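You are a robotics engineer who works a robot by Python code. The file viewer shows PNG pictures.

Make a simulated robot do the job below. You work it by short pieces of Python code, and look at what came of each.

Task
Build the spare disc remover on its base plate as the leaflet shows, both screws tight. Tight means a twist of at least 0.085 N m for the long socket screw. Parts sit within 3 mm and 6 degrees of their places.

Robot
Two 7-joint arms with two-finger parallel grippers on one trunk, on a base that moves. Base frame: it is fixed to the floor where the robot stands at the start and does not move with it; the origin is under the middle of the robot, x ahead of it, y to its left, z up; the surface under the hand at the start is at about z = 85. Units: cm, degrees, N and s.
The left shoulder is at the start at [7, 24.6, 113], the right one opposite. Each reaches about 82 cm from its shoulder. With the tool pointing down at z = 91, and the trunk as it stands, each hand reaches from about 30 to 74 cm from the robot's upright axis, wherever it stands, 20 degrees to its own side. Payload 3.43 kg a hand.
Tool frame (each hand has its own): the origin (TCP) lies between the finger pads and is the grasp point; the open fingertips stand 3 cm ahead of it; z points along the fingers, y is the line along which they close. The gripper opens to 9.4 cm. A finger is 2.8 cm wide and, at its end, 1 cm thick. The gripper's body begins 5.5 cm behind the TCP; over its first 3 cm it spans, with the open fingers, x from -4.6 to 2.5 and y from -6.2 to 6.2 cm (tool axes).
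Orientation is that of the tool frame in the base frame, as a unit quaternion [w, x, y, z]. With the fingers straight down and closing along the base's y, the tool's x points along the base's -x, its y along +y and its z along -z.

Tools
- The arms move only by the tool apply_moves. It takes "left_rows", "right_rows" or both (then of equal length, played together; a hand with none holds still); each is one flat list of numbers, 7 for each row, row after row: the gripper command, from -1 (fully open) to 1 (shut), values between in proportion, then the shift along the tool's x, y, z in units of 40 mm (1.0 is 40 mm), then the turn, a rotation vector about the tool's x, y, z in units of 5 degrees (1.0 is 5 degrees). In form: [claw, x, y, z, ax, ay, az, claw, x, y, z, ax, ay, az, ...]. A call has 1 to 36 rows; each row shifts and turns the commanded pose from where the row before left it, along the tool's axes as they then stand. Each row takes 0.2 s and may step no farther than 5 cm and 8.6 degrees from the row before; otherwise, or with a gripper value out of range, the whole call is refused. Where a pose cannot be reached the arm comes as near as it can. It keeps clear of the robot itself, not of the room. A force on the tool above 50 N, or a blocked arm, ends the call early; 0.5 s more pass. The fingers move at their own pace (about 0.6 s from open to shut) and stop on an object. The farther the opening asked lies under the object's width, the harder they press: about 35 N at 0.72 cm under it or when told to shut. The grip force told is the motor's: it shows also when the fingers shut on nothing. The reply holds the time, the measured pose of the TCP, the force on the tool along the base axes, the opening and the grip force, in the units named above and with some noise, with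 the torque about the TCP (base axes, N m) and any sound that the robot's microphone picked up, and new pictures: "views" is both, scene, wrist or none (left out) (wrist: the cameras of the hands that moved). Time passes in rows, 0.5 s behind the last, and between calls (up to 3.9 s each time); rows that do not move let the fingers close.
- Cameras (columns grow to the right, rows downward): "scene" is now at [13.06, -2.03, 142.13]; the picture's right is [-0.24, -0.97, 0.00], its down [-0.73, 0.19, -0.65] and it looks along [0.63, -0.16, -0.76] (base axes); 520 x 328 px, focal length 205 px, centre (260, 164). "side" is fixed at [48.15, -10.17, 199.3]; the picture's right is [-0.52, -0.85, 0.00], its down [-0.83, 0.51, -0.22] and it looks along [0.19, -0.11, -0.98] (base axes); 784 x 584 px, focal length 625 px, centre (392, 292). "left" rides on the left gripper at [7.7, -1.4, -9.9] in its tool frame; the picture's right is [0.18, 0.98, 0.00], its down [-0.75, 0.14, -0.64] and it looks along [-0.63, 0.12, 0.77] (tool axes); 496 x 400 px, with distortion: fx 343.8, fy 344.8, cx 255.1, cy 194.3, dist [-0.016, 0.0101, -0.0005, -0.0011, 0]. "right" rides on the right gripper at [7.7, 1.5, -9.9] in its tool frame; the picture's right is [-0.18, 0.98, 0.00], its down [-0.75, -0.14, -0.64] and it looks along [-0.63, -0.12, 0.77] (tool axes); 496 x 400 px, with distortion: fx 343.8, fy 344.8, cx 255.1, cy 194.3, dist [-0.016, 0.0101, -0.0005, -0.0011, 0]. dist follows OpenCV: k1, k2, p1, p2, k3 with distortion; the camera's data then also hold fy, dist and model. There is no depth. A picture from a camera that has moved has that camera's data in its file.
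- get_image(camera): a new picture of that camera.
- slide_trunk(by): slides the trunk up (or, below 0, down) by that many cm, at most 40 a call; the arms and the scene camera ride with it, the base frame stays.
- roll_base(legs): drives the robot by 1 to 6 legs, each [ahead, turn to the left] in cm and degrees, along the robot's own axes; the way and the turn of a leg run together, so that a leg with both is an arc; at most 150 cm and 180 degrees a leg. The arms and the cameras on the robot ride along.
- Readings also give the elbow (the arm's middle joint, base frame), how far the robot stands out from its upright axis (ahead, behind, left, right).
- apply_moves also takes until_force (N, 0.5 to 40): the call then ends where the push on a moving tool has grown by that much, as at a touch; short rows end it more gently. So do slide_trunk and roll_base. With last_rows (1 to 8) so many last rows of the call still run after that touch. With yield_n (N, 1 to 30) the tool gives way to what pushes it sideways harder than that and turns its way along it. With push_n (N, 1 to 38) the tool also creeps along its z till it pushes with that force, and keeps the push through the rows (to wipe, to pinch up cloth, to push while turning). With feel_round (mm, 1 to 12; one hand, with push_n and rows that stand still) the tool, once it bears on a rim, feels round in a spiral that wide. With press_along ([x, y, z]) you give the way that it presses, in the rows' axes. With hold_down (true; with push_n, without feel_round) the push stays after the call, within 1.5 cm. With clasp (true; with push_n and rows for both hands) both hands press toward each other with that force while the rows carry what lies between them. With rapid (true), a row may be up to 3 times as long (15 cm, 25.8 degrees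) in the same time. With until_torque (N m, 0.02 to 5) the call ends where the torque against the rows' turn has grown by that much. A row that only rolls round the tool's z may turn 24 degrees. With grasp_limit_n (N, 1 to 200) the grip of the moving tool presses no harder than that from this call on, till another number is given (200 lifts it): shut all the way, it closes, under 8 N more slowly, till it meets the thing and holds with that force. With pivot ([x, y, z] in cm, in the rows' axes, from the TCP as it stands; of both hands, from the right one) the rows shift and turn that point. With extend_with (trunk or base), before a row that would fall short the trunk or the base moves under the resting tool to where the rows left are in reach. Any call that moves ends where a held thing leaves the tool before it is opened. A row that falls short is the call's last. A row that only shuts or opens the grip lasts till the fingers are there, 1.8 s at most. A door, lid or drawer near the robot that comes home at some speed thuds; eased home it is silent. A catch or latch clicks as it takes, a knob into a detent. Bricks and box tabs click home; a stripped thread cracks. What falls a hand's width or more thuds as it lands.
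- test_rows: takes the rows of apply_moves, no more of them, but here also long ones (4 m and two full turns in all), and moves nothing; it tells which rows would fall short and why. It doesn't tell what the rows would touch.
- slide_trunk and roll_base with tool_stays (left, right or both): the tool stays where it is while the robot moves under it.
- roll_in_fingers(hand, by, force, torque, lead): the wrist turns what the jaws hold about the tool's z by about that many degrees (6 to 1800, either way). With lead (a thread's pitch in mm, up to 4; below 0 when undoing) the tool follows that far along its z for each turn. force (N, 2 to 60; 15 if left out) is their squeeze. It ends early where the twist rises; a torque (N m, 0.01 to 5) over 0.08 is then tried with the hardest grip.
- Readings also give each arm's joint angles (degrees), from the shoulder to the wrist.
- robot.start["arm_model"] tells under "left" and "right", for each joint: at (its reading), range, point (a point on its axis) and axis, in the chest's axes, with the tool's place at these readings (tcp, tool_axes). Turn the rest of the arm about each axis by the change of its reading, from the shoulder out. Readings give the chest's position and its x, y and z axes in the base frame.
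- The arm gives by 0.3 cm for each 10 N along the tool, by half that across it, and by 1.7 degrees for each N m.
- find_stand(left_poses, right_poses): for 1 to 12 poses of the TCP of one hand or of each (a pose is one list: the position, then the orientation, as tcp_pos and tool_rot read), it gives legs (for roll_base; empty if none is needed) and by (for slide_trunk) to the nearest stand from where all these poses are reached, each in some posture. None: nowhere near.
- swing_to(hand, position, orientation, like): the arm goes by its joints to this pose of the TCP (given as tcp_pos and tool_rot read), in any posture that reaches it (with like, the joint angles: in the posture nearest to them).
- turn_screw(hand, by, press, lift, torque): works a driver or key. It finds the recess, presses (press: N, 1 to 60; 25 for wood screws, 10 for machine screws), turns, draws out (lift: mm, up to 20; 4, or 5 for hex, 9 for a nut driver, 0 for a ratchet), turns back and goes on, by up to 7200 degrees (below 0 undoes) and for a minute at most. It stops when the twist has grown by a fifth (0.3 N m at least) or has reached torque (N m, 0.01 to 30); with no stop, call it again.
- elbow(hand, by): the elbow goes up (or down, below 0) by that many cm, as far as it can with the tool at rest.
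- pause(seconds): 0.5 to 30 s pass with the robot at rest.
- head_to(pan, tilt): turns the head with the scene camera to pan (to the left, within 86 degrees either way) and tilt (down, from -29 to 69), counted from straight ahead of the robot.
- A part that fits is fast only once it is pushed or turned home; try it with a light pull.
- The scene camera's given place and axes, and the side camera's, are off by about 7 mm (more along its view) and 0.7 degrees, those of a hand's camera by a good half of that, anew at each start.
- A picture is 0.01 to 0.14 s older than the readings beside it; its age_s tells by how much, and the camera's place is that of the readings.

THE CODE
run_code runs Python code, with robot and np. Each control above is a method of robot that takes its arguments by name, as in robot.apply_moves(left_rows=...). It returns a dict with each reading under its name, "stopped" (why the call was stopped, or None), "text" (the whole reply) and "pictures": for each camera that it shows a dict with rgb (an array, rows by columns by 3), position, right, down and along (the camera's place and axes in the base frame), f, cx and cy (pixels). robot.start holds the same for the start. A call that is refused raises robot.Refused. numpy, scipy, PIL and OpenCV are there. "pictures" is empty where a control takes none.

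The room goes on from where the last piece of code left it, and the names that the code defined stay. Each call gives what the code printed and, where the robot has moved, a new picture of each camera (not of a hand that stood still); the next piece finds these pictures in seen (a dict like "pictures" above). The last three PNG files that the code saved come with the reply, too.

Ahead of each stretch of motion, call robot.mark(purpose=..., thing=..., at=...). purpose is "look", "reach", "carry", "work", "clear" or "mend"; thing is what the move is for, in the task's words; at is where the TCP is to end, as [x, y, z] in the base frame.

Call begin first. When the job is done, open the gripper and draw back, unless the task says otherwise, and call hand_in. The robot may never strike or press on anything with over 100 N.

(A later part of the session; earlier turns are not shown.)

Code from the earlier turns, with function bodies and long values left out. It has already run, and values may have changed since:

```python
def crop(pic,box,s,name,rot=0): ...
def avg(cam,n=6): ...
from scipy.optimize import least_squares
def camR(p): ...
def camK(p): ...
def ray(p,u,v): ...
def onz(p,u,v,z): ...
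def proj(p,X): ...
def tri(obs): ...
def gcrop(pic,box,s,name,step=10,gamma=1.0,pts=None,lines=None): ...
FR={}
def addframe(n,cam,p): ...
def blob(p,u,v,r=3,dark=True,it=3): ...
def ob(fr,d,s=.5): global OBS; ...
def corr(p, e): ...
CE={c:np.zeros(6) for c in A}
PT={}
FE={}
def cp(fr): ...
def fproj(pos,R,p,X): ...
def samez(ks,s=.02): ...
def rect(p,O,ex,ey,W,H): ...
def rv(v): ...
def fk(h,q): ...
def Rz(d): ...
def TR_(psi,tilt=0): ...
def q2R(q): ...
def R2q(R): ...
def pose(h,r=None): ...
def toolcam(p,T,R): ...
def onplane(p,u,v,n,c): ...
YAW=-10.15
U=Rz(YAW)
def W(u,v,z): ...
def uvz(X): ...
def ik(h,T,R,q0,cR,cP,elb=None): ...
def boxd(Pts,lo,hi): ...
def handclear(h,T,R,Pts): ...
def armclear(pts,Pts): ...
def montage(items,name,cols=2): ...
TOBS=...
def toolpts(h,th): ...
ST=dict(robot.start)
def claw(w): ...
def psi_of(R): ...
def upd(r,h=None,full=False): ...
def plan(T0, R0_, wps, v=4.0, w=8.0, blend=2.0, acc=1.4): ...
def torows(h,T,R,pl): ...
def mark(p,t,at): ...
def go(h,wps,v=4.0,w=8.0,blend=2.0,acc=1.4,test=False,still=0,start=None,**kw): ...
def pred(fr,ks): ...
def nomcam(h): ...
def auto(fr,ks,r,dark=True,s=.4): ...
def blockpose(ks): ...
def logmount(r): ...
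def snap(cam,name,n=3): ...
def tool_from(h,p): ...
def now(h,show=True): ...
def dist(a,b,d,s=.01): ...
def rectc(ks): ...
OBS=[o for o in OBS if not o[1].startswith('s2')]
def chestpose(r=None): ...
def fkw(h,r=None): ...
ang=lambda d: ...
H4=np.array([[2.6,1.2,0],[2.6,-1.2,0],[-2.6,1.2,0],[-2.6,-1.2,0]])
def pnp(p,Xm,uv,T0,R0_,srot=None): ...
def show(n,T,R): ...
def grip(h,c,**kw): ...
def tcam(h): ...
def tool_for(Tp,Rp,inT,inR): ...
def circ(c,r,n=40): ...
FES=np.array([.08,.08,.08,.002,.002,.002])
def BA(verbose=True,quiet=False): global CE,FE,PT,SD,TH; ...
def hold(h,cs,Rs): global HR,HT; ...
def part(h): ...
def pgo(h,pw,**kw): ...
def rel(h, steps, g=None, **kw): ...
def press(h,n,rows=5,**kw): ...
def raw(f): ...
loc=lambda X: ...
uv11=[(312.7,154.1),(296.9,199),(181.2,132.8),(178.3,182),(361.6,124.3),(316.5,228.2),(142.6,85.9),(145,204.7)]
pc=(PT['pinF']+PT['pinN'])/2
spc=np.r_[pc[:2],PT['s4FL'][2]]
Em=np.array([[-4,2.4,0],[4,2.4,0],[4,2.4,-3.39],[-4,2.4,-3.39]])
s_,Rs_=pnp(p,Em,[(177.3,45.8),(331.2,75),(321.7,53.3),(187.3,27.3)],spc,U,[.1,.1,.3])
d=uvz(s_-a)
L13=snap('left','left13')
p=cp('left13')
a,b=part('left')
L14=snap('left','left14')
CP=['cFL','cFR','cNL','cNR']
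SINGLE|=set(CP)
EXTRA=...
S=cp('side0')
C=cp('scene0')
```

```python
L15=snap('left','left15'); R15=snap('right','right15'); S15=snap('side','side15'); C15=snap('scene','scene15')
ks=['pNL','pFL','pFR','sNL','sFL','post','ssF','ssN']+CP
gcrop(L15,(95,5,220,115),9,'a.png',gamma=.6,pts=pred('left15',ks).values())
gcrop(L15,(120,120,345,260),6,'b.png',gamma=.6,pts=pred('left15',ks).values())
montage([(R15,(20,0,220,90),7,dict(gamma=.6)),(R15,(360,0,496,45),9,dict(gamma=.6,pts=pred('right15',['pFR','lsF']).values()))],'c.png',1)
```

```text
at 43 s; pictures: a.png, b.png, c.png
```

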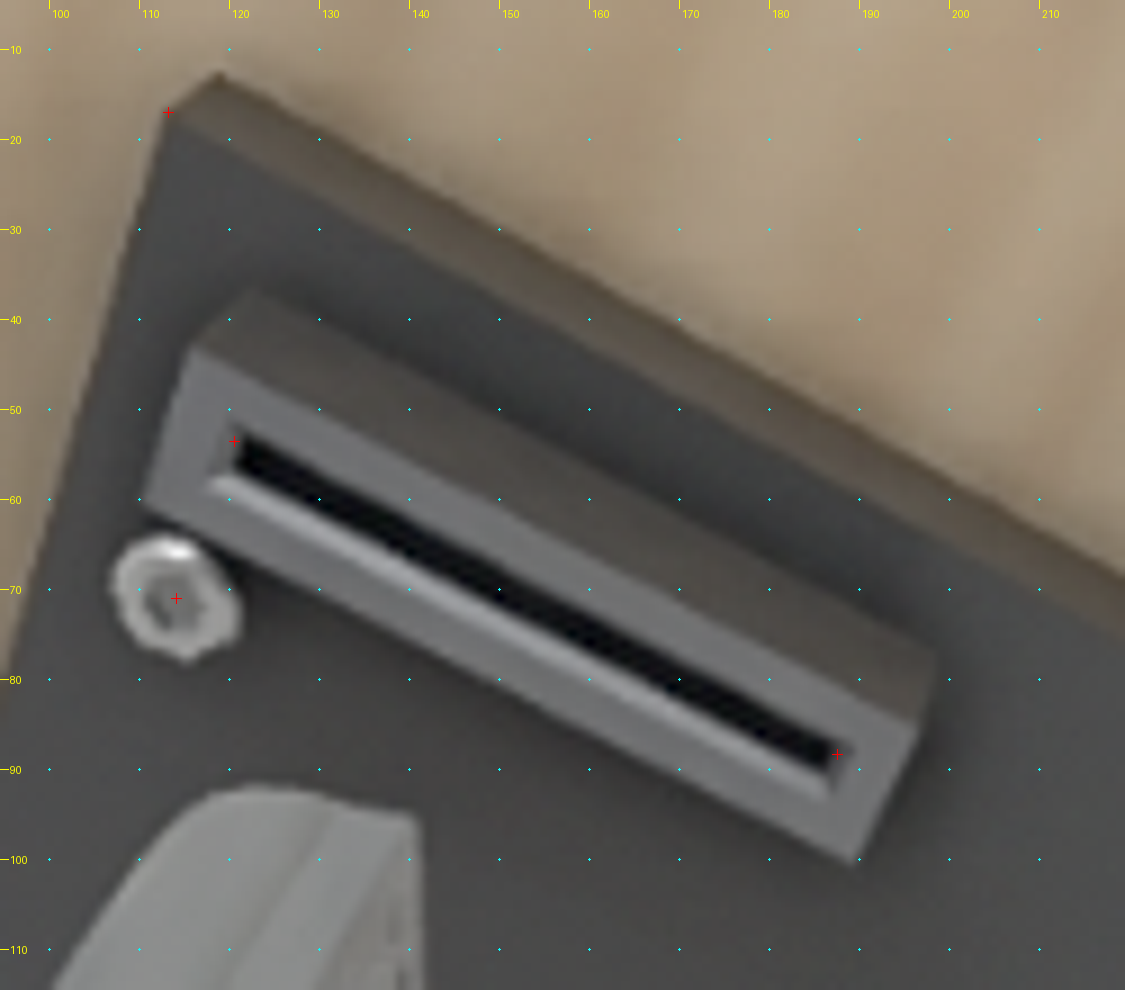

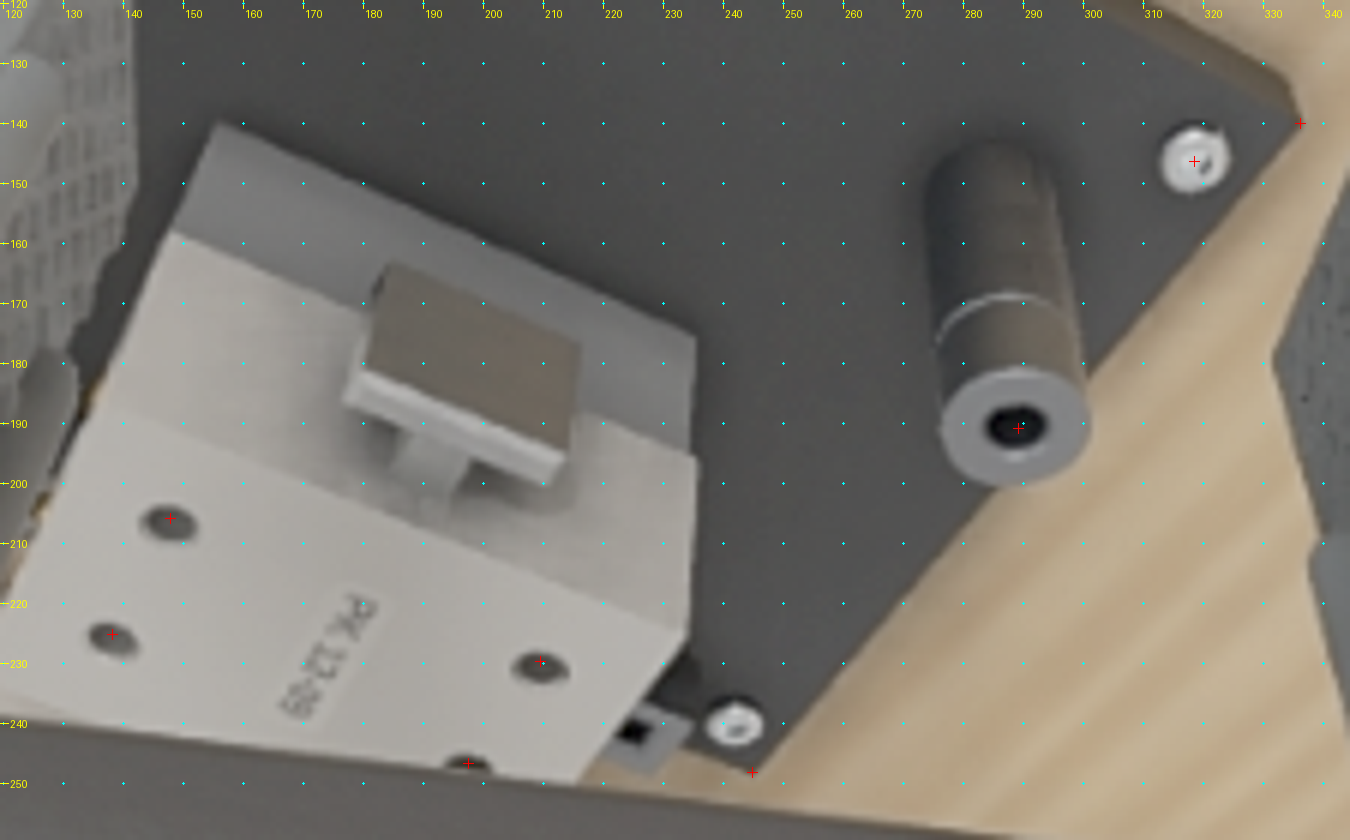

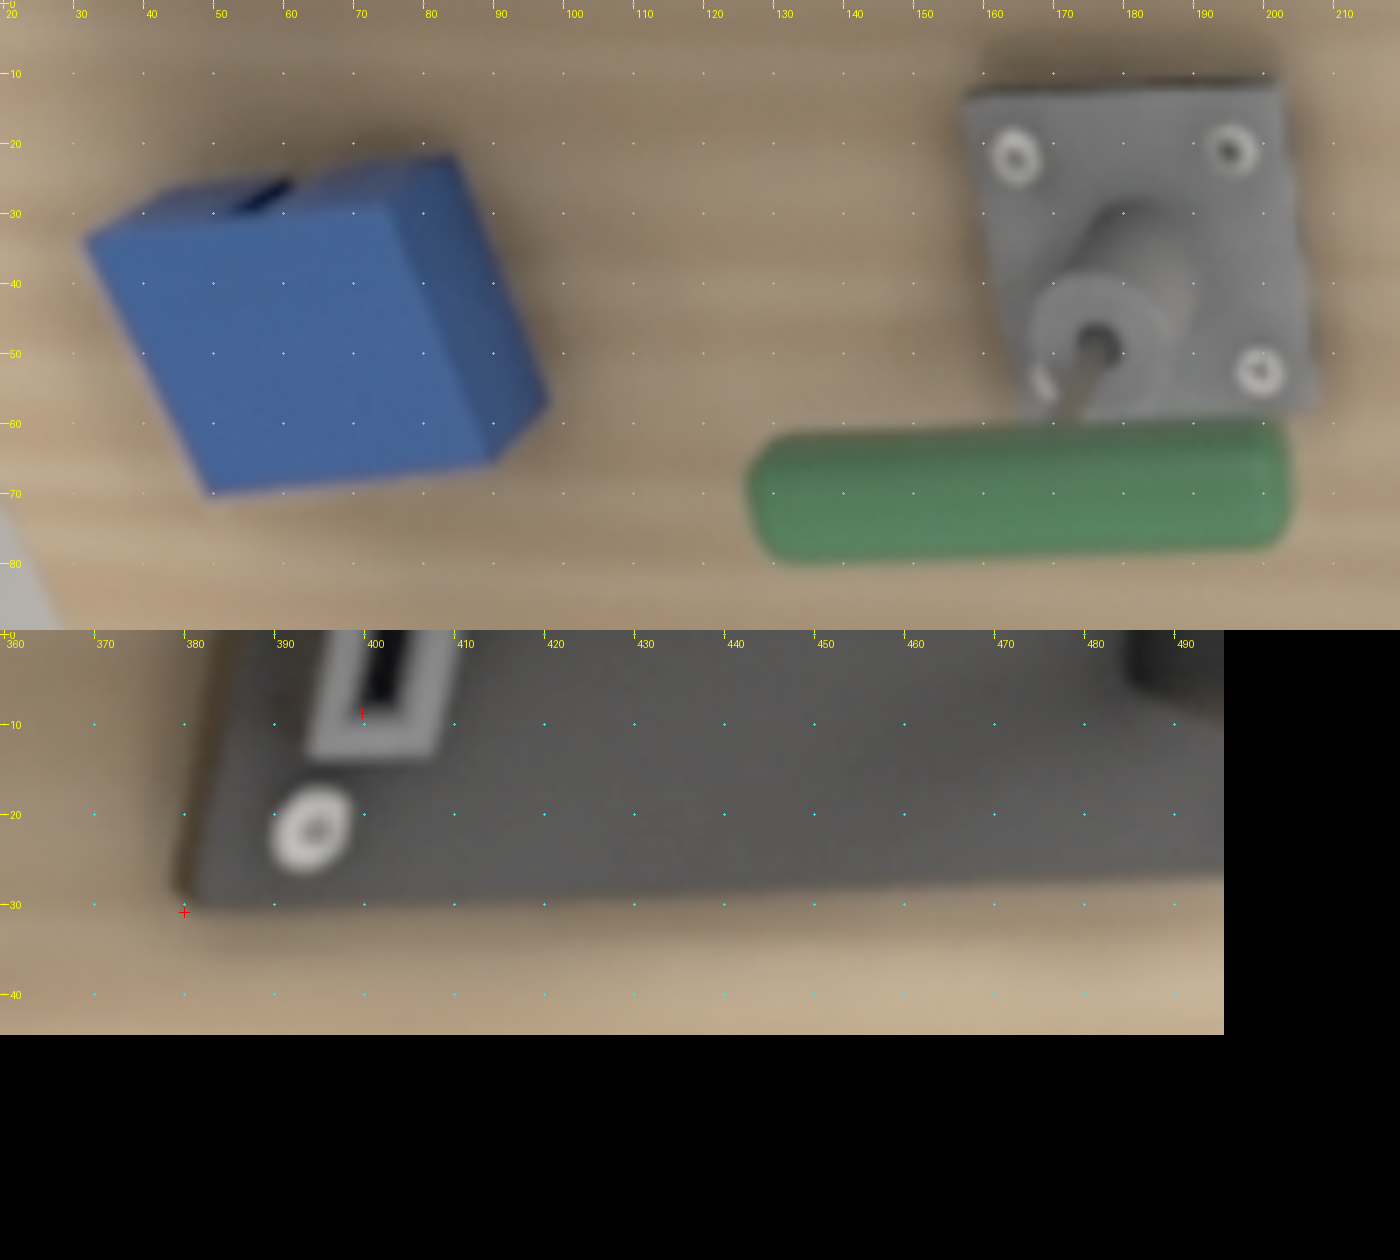

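```python
ob('left15',dict(pNL=(113,17.2),sNL=(114,71.6),pFL=(336.6,140.3),sFL=(318.6,146.6),post=(288.8,190.8),pFR=(245.2,248.2),sFR=(241.8,240.5),cNL=(147.5,206.7),cNR=(138.2,226.1),cFL=(209.4,230.8),
  rNL=(115.7,42.6),rNR=(110.3,60.6),rFL=(196.6,85),rFR=(189.2,100.7),lFL=(235,240),lFR=(227.6,248.7)),.5)
ob('left14',dict(post=(471,5)),1.0)
ob('left8',dict(rFR=(422.2,49.8)));ob('left7',dict(rFR=(415,44.3)));ob('left0',dict(rFR=(27.5,58),rFL=(43,62.3)))
ob('side0',dict(rFL=(342.5,424.8),rFR=(349.8,422.4),rNR=(362.3,456.3),rNL=(354.7,459),lFL=(394.2,341.6),lFR=(402.7,338.6),lNR=(433.7,419),lNL=(425.2,422.3),
  bFL=(595.5,237.3),bNL=(608,259),bNR=(635.3,246.3),bFR=(622.5,224.3),bNLb=(602,264.7),bFLb=(589.5,242.5),kFL=(521,269.9),kNL=(529.3,289.3),kNR=(549.5,282.3),kH=(550.7,258.5)),.4)
ob('right0',dict(lNR=(294,100.2),lNL=(309.4,100),rNR=(416,86.7))); ob('right1',dict(lNL=(468.3,58.2),lNR=(452.3,59.8)))
ob('right15',dict(lFR=(393.6,14),lFL=(407.8,13.6),sFR=(394.3,21.9),pFR=(380.7,30.8),bNR=(31,33.5),bNL=(74.3,28),bFL=(90,65.7),bFR=(49.3,70.7),bNLb=(84.5,21.3),bFLb=(98.4,57.5),kNR=(164.7,21.9),kNL=(195.3,21),kFL=(199.5,52.5),kH=(165.2,69.6)),.5)
auto('side15',CP,3,s=.3)
OBS=[o for o in OBS if o[1] not in('ssF','ssN','lsF','lsN')]
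RS=['rFL','rFR','rNL','rNR']; LS=['lFL','lFR','lNL','lNR']; BS=['bFL','bFR','bNL','bNR']
EXTRA+=[samez(RS),samez(LS),samez(BS),samez(['kFL','kNL','kNR']),samez(['scL','scR']),samez(['bkL','bkR']),samez(['gyL','gyR'],.05)]
BA(RS+LS+BS+CP+['bNLb','bFLb','kH','scR','scL','post','nz','gyL','gyR','bkL','bkR','tNR','hN'])
T,R=now('left'); Rg=TR_(YAW-90); Tg=PT['scR']+[0,0,2.4]
wp=[(Tg+W(1,-1.5,5),Rg,claw(3)),(Tg+[0,0,2.2],Rg,claw(3))]
go('left',wp,start=(T,R),test=True)
mark('reach','long socket screw',Tg)
r=go('left',wp,start=(T,R),v=3,acc=1)
now('left')
L16=snap('left','left16'); gcrop(L16,(170,0,340,180),6,'a.png',gamma=.8,pts=pred('left16',['scR']).values())
```

```text
side15 {'cFL': [-0.1, -0.1], 'cFR': [0.0, -0.1], 'cNL': [0.1, 0.2], 'cNR': [-0.2, -0.1]}
TH [ 1.369  3.002  0.066  2.444  2.149  3.915 -6.409  0.024]
scene [ 0.149 -0.022  0.393] [-0.421  0.16   0.218] sd [0.155 0.181 0.153] [0.163 0.139 0.118]
side [ 0.404 -0.169  0.46 ] [ 0.018 -0.197 -0.509] sd [0.248 0.272 0.158] [0.14  0.125 0.081]
left [ 0.389  0.073 -0.646] [-0.225  0.195  0.06 ] sd [0.021 0.05  0.084] [0.1   0.08  0.064]
right [-0.045 -0.317 -0.491] [0.058 0.063 0.362] sd [0.024 0.05  0.084] [0.1   0.087 0.074]
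scene0 0.19 ; side0 0.15 ; left0 0.29 ; right0 0.15 ; right1 0.09 ; left2 0.14 ; scene2 0.12 ; scene3 0.07 ; left4 0.13 ; scene4 0.13 ; left5 0.08 ; left7 0.15 ; left8 0.13 ; left9 0.02 ; left10 0.08 ; left14 0.26 ; left15 0.18 ; right15 0.17 ; side15 0.14 ; leftT 0.24 ; rightT 0.31 ; 
post uvz [63.187  3.238 91.922] [0.057 0.05  0.115]
hN uvz [53.975 -4.989 86.295] [0.049 0.04  0.094]
tNR uvz [45.654 17.261 85.237] [0.07  0.065 0.155]
scR uvz [48.586 19.049 94.111] [0.072 0.058 0.145]
scL uvz [48.571 24.066 94.114] [0.075 0.064 0.145]
bkL uvz [59.607 35.196 93.784] [0.096 0.082 0.144]
bkR uvz [59.642 21.283 93.787] [0.086 0.063 0.144]
gyL uvz [48.901 36.737 95.045] [0.092 0.093 0.17 ]
gyR uvz [49.019 27.216 95.064] [0.085 0.07  0.169]
nz uvz [54.073 18.636 89.407] [0.083 0.062 0.179]
cFL uvz [59.173 -2.608 93.301] [0.046 0.041 0.094]
cFR uvz [59.165 -5.008 93.299] [0.047 0.041 0.095]
cNL uvz [53.973 -2.591 93.295] [0.047 0.042 0.095]
cNR uvz [53.967 -4.99  93.298] [0.047 0.042 0.094]
rNL uvz [47.541  5.707 87.921] [0.057 0.054 0.098]
rNR uvz [47.536  4.297 87.92 ] [0.055 0.051 0.097]
rFL uvz [53.629  5.746 87.919] [0.054 0.052 0.098]
rFR uvz [53.624  4.332 87.928] [0.049 0.046 0.096]
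lFL uvz [64.105 -7.838 87.94 ] [0.064 0.063 0.107]
lFR uvz [64.091 -9.529 87.933] [0.065 0.064 0.107]
lNR uvz [48.991 -9.566 87.934] [0.063 0.055 0.108]
lNL uvz [48.996 -7.83  87.938] [0.063 0.055 0.108]
bFL uvz [ 69.106 -49.571  88.276] [0.132 0.292 0.554]
bNL uvz [ 64.401 -49.962  88.275] [0.106 0.288 0.554]
bNR uvz [ 64.845 -55.724  88.275] [0.106 0.338 0.554]
bFR uvz [ 69.6   -55.356  88.275] [0.13  0.341 0.554]
bNLb uvz [ 64.199 -49.543  85.746] [0.154 0.586 1.243]
bFLb uvz [ 69.064 -49.426  85.232] [0.17  0.416 0.861]
kH uvz [ 66.65  -36.929  97.702] [0.137 0.185 0.495]
now left [ 55.91   9.48 102.43] psi -70.55 zax [-0.01  0.01]
6 rows; leaflet clearance 18.3 every row is in reach
left t 45.2 uvz [48.54 19.2  98.74] psi -90.2 zax [ 0.1 -0.1] F [ 0.4 -0.1 -0.3] M [ 0.037 -0.034 -0.01 ] w 3.01 g 0.0 q [123.  34.  54. 131. -58. -72.  -0.]
   stopped: None ["left joints allow a turn about the tool's z of: [190.0, -250.0]"]
now left [48.53 19.07 98.62] psi -90.11 zax [-0.01 -0.14]
at 45 s; pictures: scene, left, side, a.png
```

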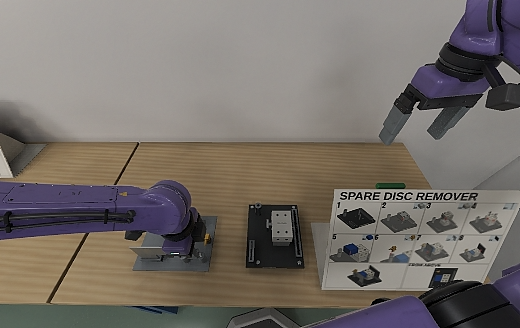

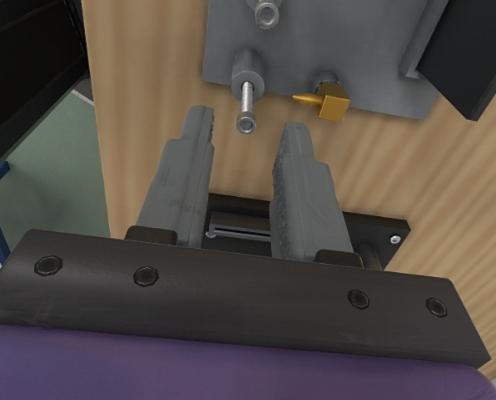

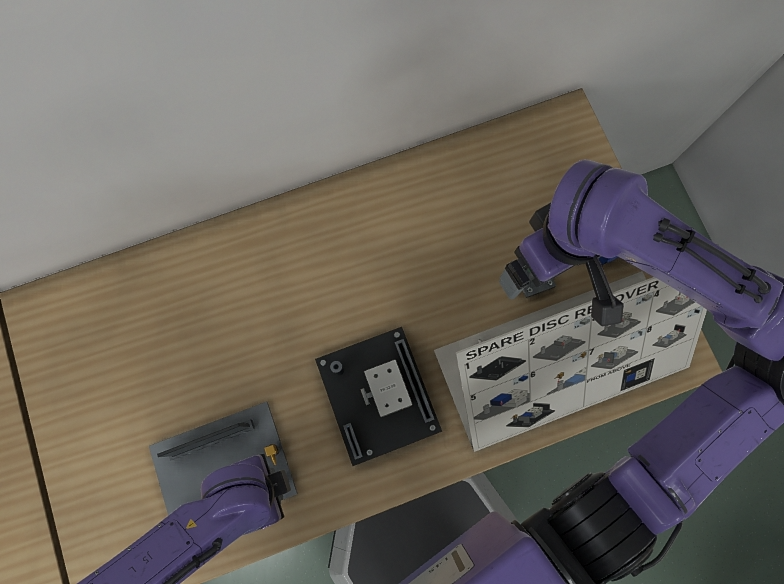

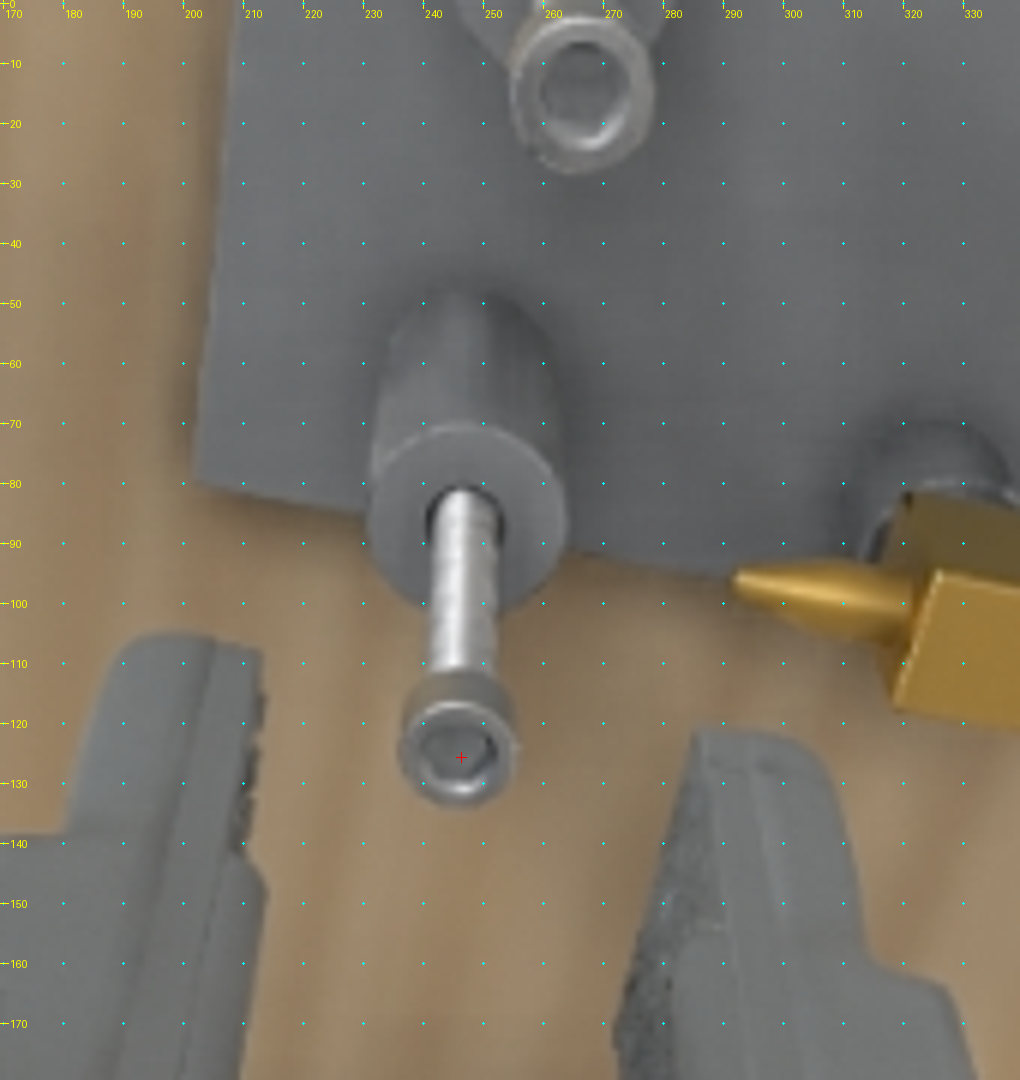

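```python
ob('left16',dict(scR=(246,125),scL=(266.5,15.2),tNR=(201.8,79.7)),.5)
auto('left16',['sFL'],7,False,.7)
TOBS['left']+=[('tip',1,-1,3.0,213.3,107.4),('tip',1,1,3.0,285,120.6)]
gcrop(L16,(280,60,360,130),10,'b.png',gamma=.8,pts=pred('left16',['nz']).values())
BA(['scR','scL','cFL','cNR'],quiet=True)
p=cp('left16'); print(uvz(p['position']-raw('left16')['position']))
print('holder top',uvz(onplane(p,247.3,86,U[:,1],U[:,1]@PT['scR'])),'head dia',np.linalg.norm(onz(p,236,123.5,PT['scR'][2])-onz(p,256,126.5,PT['scR'][2])))
T,R=now('left'); T=T+p['position']-raw('left16')['position']
d=uvz(PT['scR']+[0,0,2.2]-T); print(d)
r=rel('left',[(d[0],d[1],d[2]*.4,1),(0,0,d[2]*.4,1),(0,0,d[2]*.2,1)],g=claw(2))
r=grip('left',1)
now('left')
L17=snap('left','left17'); gcrop(L17,(190,40,310,190),7,'a.png',gamma=.8,pts=pred('left17',['scR']).values())
```

```text
left16 {'sFL': [-0.7, -1.6]}

scR uvz [48.593 19.062 94.091] [0.049 0.051 0.109]
scL uvz [48.582 24.042 94.1  ] [0.051 0.051 0.11 ]
cFL uvz [59.174 -2.606 93.288] [0.042 0.04  0.085]
cNR uvz [53.968 -4.989 93.285] [0.042 0.041 0.086]
[0.006 0.031 0.049]
holder top [48.603 19.062 89.399] head dia 0.9874775176958013
now left [48.53 19.07 98.62] psi -90.11 zax [-0.01 -0.14]
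[ 0.058 -0.039 -2.376]
left t 46.2 uvz [48.44 19.18 96.21] psi -90.2 zax [-0.1  0.1] F [-0.3  0.   0.2] M [0.011 0.053 0.01 ] w 1.99 g 0.1 q [120.  33.  52. 130. -63. -69.   1.]
   stopped: None ["left joints allow a turn about the tool's z of: [180.0, -250.0]"]
left t 46.7 uvz [48.58 19.12 96.23] psi -90.2 zax [-0.1  0.1] F [-0.5 -0.2 -0.1] M [ 0.018  0.013 -0.02 ] w 0.89 g 35.1 q [120.  33.  52. 130. -63. -69.   1.]
   stopped: None ["left joints allow a turn about the tool's z of: [180.0, -250.0]"]
now left [48.43 19.17 96.34] psi -90.12 zax [-0.07 -0.08]
at 47 s; pictures: scene, left, side, b.png, a.png
```

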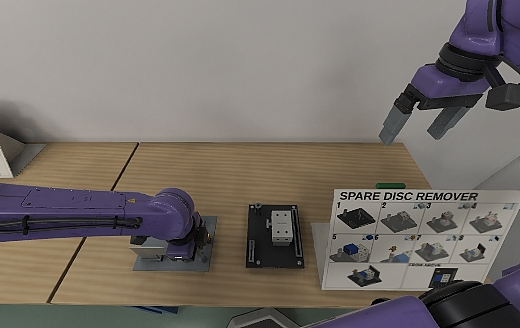

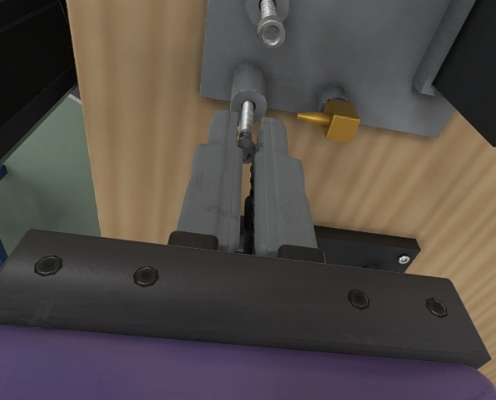

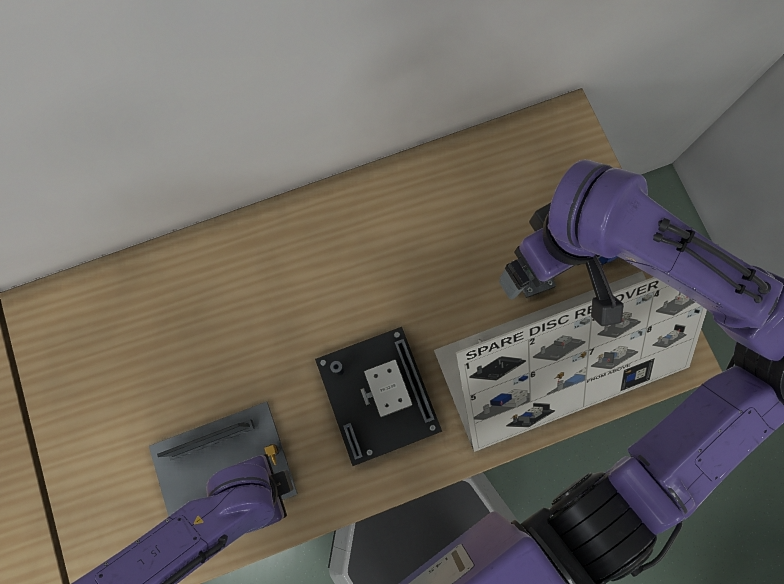

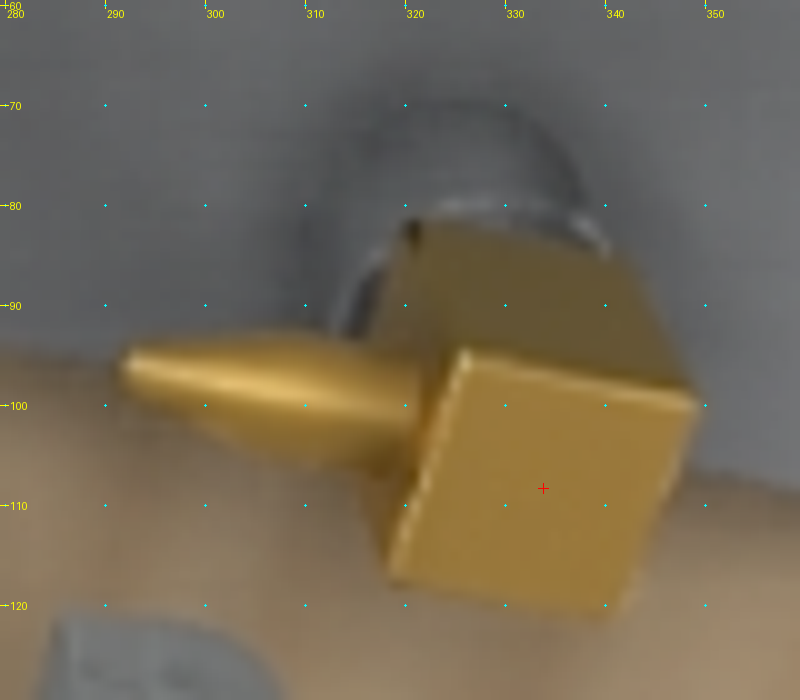

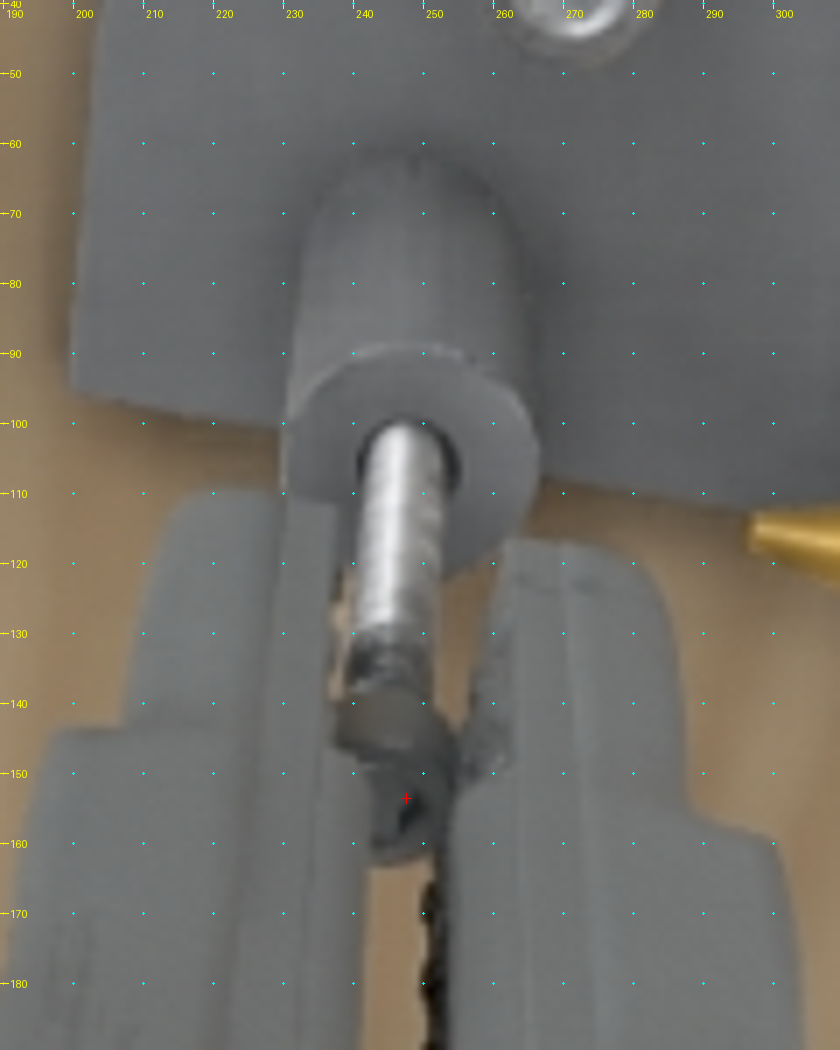

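```python
T,R=now('left'); Th=np.r_[PT['cNR'][:2],105.2]; Rh=TR_(YAW-90)
wp=[(T+[0,0,7],R),(T+W(1,-4,10),R),(Th+W(-.5,2,1),Rh),(Th,Rh)]
go('left',wp,start=(T,R),test=True,v=3,acc=.8,blend=1.8)
mark('carry','long socket screw',Th-[0,0,8.5])
r=go('left',wp,start=(T,R),v=3,acc=.8,blend=1.8)
T,R=now('left')
L18=snap('left','left18'); C18=snap('scene','scene18',6); S18=snap('side','side18')
ax=[T+R@[0,0,z] for z in(3,9,10,11)]
gcrop(L18,(190,20,370,170),7,'a.png',gamma=.8,pts=list(pred('left18',CP).values())+list(proj(cp('left18'),ax)))
montage([(C18,(260,200,305,255),14,dict(pts=list(pred('scene18',CP).values())+list(proj(cp('scene18'),ax)))),(S18,(370,370,415,425),14,dict(pts=list(pred('side18',CP).values())+list(proj(cp('side18'),ax))))],'b.png')
```

```text
now left [48.43 19.17 96.34] psi -90.12 zax [-0.07 -0.08]
15 rows; leaflet clearance 4.5 every row is in reach
left t 50.2 uvz [ 54.23  -5.24 105.17] psi -90.2 zax [-0.1  0.1] F [ 0.4 -0.1 -0.5] M [ 0.    0.   -0.01] w 0.89 g 34.8 q [123. -11.  71.  91. -33. -80.   7.]
   stopped: None ["left joints allow a turn about the tool's z of: [230.0, -50.0]"]
now left [ 54.11  -5.39 105.03] psi -90.05 zax [-0.09 -0.07]
at 50 s; pictures: scene, left, side, a.png, b.png
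```

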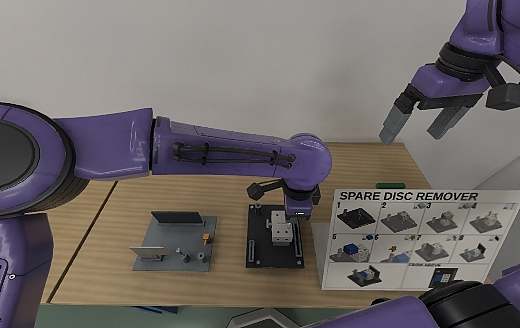

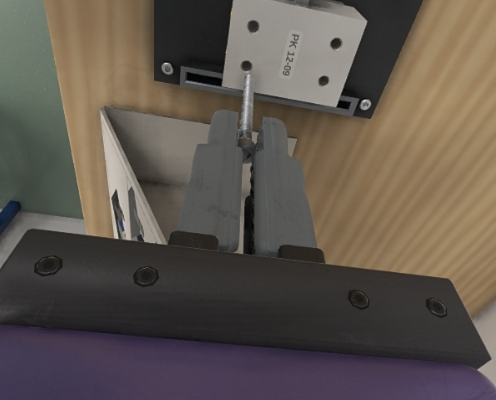

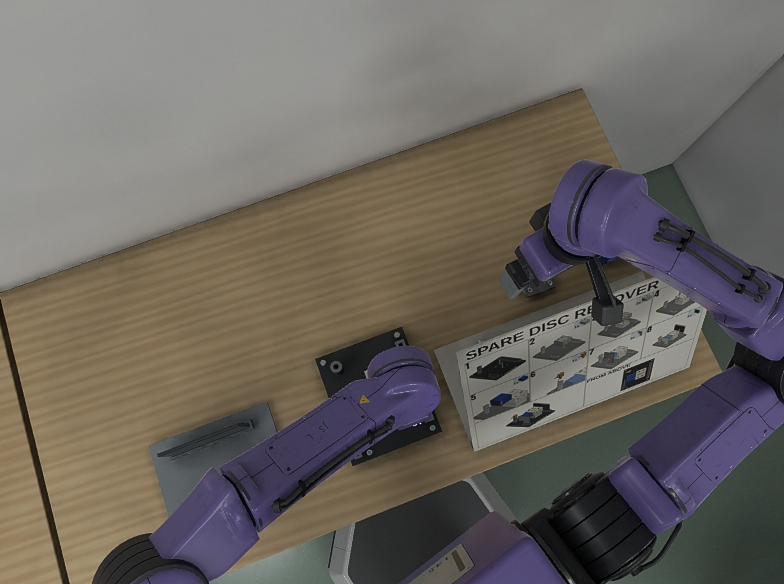

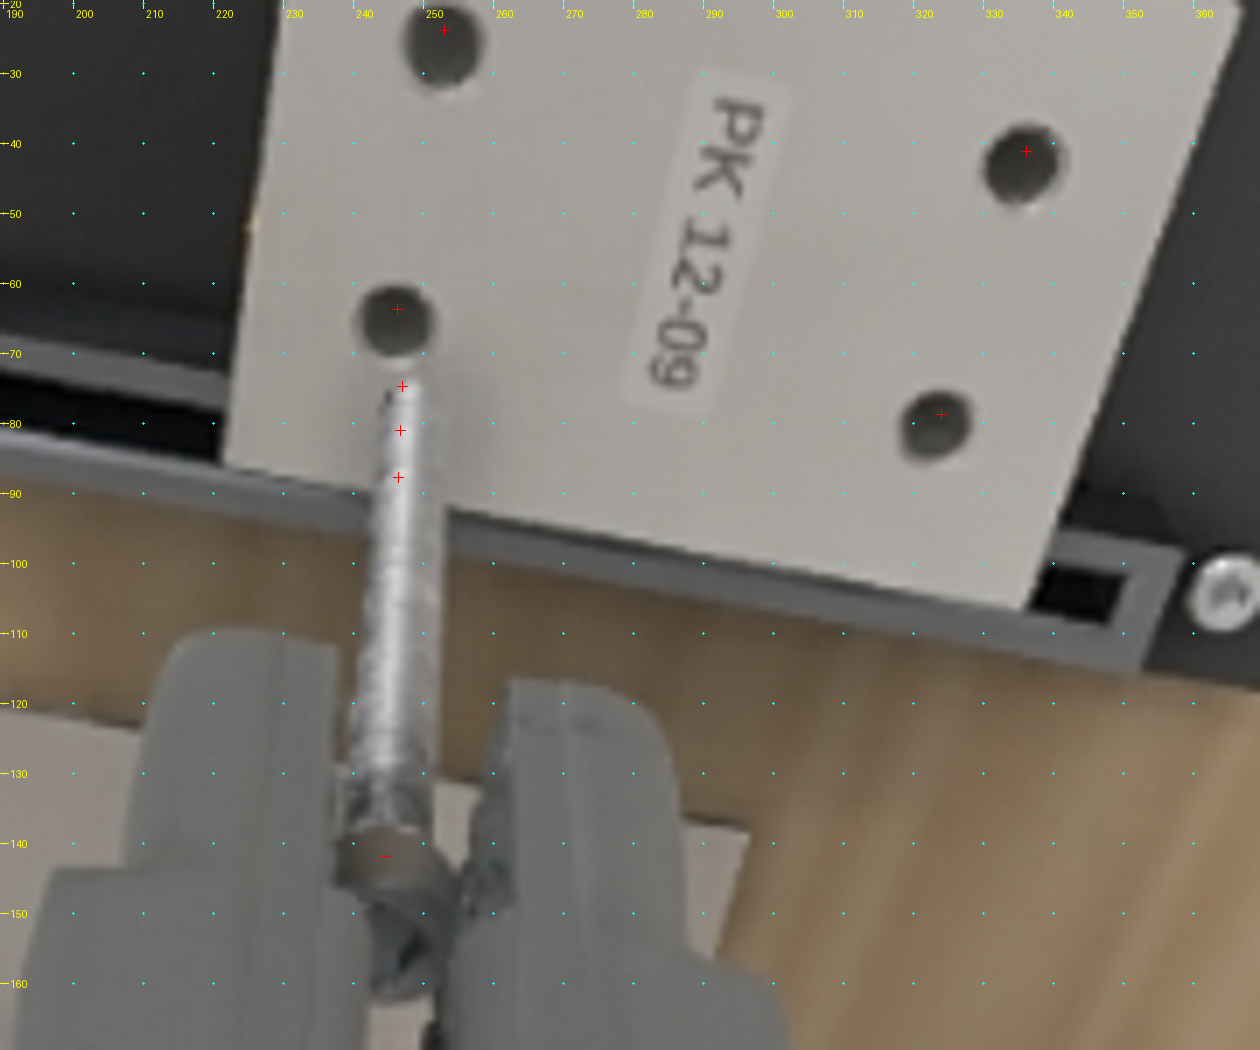

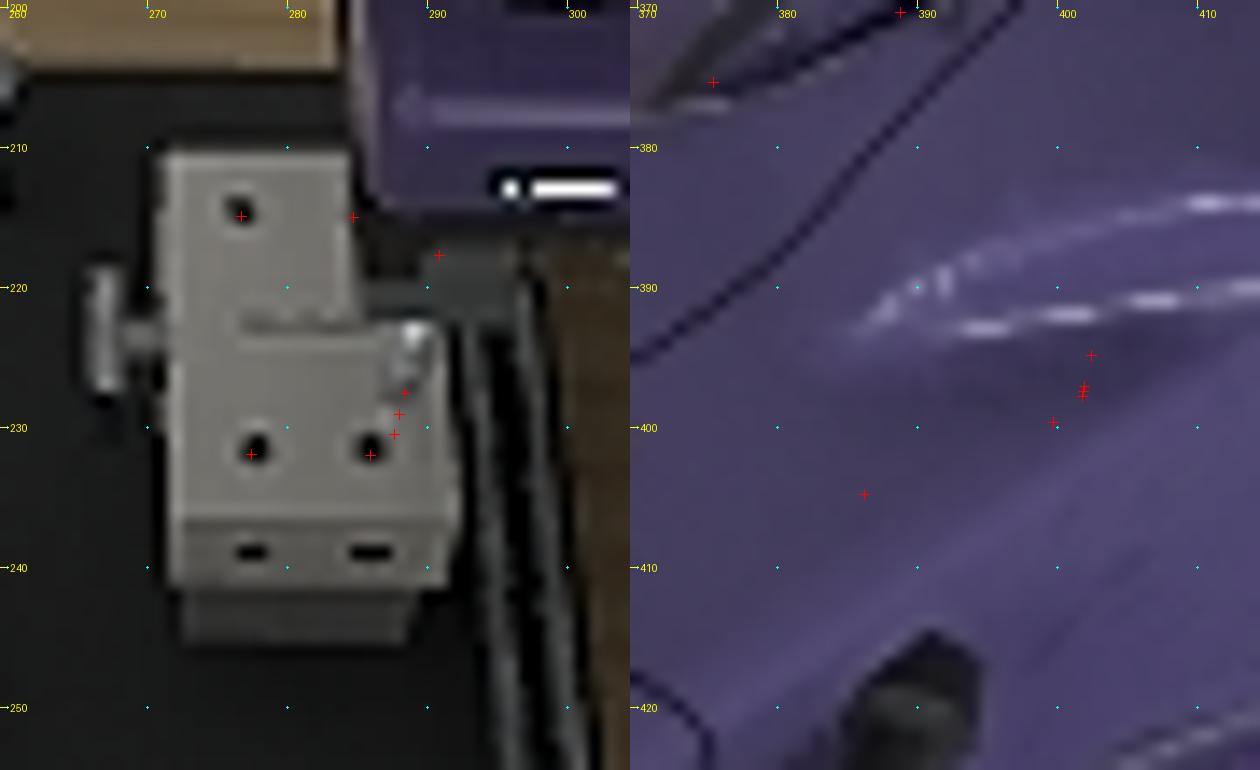

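```python
tc=tcam('left')
print('axis in tool',onz(tc,244.5,153,2.2),onz(tc,246.8,105.7,6.88),onz(tc,248,76.5,10.7))
def locate(fr,d,s=.4,h='left',quiet=False):
    # camera pose of a frame from known landmarks; returns tool pose
    cam,p0=FR[fr]; X=np.array([PT[k] if isinstance(k,str) else k for k in d]); uv=np.array(list(d.values()),float); Rc=camR(p0)
    def f(x):
        e=CE[cam]+x; return np.r_[(fproj(p0['position']+Rc.T@e[:3],rv(e[3:]).T@Rc,p0,X)-uv).ravel()/s,x/FES]
    o=least_squares(f,np.zeros(6),x_scale=FES); FE[fr]=o.x
    p=cp(fr); n=tcam(cam); R=camR(p).T@camR(n); T=p['position']-R@n['position']
    if not quiet: print('located',np.round(uvz(T),3),'psi %.2f'%(psi_of(R)-YAW),'zax',np.round(np.degrees(uvz(R[:,2])[:2]),2),'rms %.2f'%(s*np.sqrt((o.fun[:-6]**2).mean())))
    return T,R
def holes(fr,ks,r=8): return {k:np.array(blob(FR[fr][1],*uv,r,True,6))+[0,.4] for k,uv in pred(fr,ks).items()}
T,R=locate('left18',holes('left18',CP)); tip=onz(tc,248,76.5,10.7); print(uvz(T+R@tip-PT['cNR']))
r=rel('left',[(-.15,.17,-.65,2)])
L19=snap('left','left19'); T,R=locate('left19',holes('left19',['cFL','cFR','cNL'])); print(uvz(T+R@tip-PT['cNR']))
gcrop(L19,(225,45,275,110),14,'a.png',pts=list(pred('left19',['cNR']).values()))
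```

```text
axis in tool [-0.069  0.025  2.2  ] [-0.104  0.067  6.88 ] [ 0.015  0.069 10.7  ]
located [ 54.111  -5.271 105.02 ] psi -90.04 zax [-0.09  0.  ] rms 0.11
[ 0.196 -0.266  1.034]
left t 50.9 uvz [ 54.04  -4.89 104.58] psi -90.2 zax [-0.1 -0.1] F [-0.4 -0.5 -0.3] M [-0.013  0.018  0.   ] w 0.89 g 34.8 q [122. -11.  70.  92. -34. -79.   7.]
   stopped: None ["left joints allow a turn about the tool's z of: [230.0, -50.0]"]
located [ 54.041  -4.908 104.501] psi -90.09 zax [-0.08 -0.18] rms 0.18
[0.127 0.062 0.516]
at 51 s; pictures: scene, left, side, a.png
```

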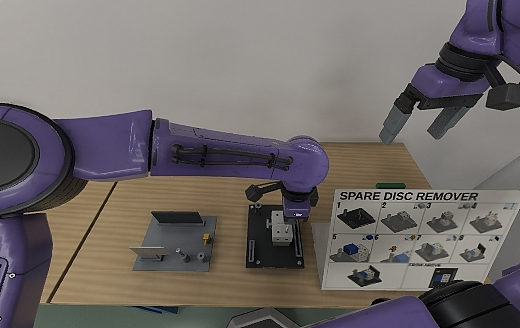

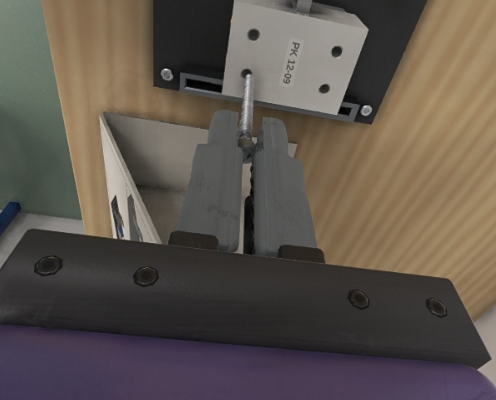

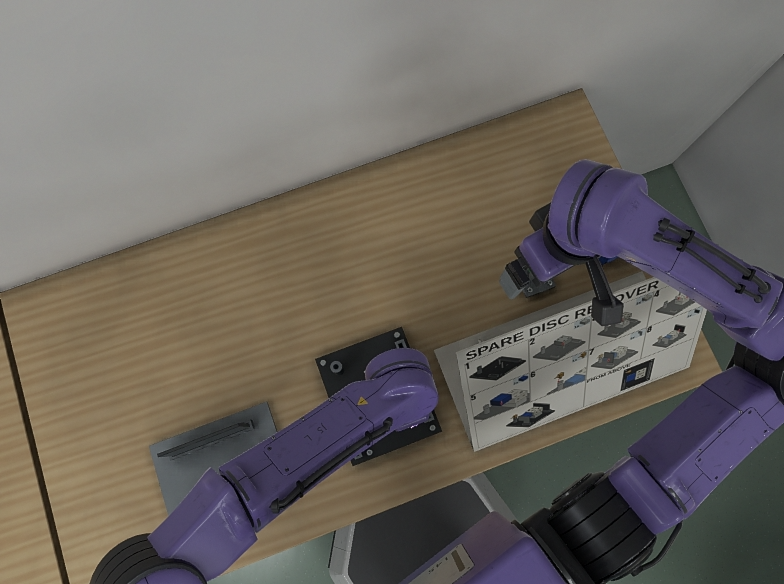

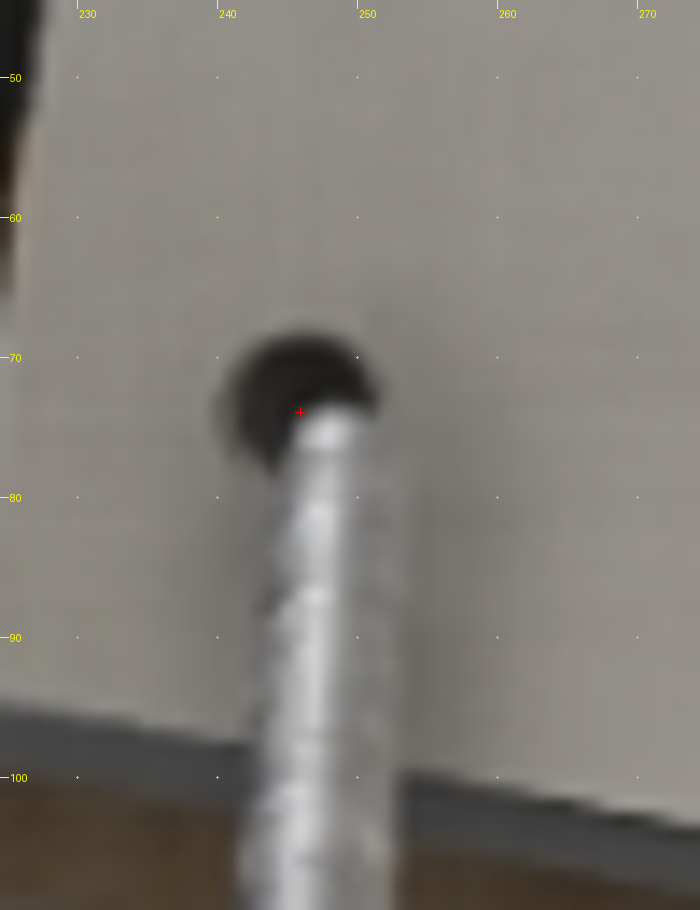

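```python
r=rel('left',[(-.12,0,-.05,1),(0,0,-.9,6),(0,0,-1.2,3)],until_force=3)
L20=snap('left','left20'); T,R=locate('left20',holes('left20',['cFL','cFR','cNL']))
gcrop(L20,(220,55,280,170),9,'a.png',pts=list(pred('left20',['cNR']).values()))
```

```text
left t 53.3 uvz [ 54.01  -4.81 102.38] psi -90.2 zax [-0.1  0.1] F [-1.4  0.8 -0.6] M [-0.001  0.061  0.   ] w 0.89 g 35.0 q [121. -12.  68.  92. -36. -76.   7.]
   stopped: None ["left joints allow a turn about the tool's z of: [230.0, -50.0]"]
located [ 53.947  -4.871 102.35 ] psi -90.07 zax [-0.16 -0.11] rms 0.16
at 53 s; pictures: scene, left, side, a.png
```

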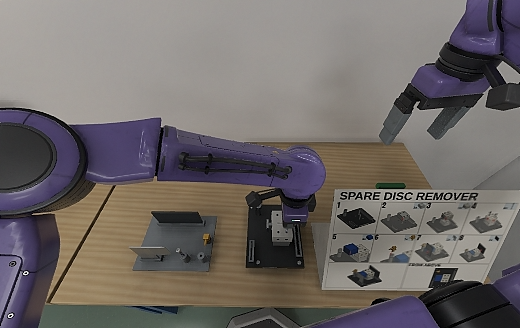

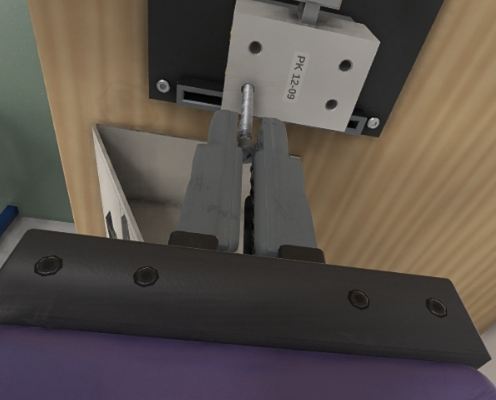

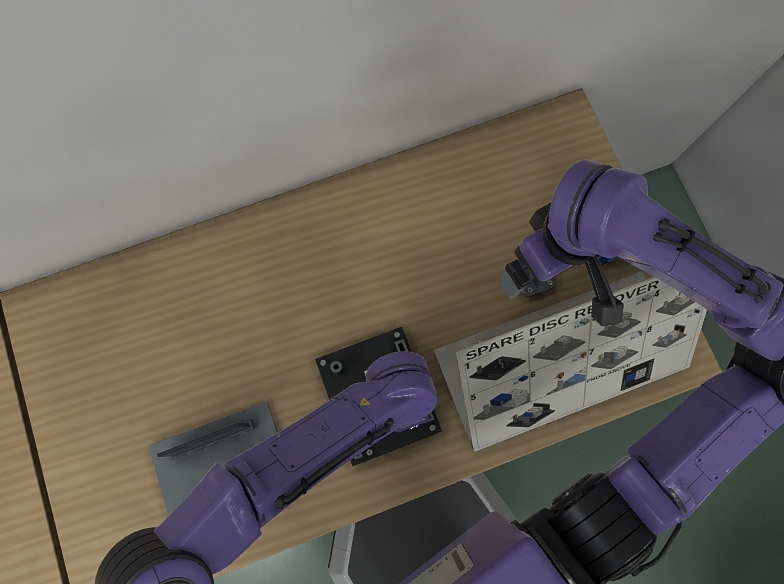

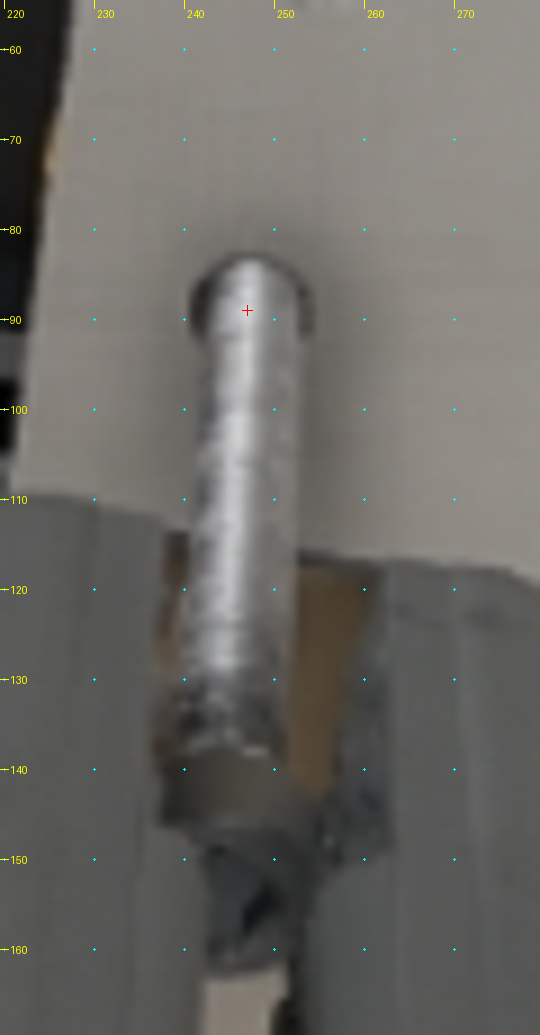

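```python
r=rel('left',[(0,0,-4.6,11),(0,0,-1.3,11)],until_force=4)
L21=snap('left','left21'); T,R=locate('left21',holes('left21',['cFL','cFR','cNL'],11))
gcrop(L21,(200,50,380,190),6,'a.png',pts=list(pred('left21',CP).values()))
```

```text
left t 58.5 uvz [54.04 -4.92 96.53] psi -90.2 zax [-0.1  0.1] F [ 0.3 -0.2  0.5] M [0.039 0.007 0.   ] w 0.89 g 35.1 q [116. -15.  63.  91. -43. -69.   6.]
   stopped: stopped in row 22 (left hand): the force on the tool changed by as much as was asked; the commanded pose now lies on the row's line, as far along as the tool got ["left joints allow a turn about the tool's z of: [200.0, -30.0]", "stopped in row 22 (left hand): the force on the tool changed by as much as was asked; the commanded pose now lies on the row's line, as far along as the tool got"]
located [53.975 -4.939 96.563] psi -90.10 zax [-0.15 -0.05] rms 0.13
at 58 s; pictures: scene, left, side, a.png
```

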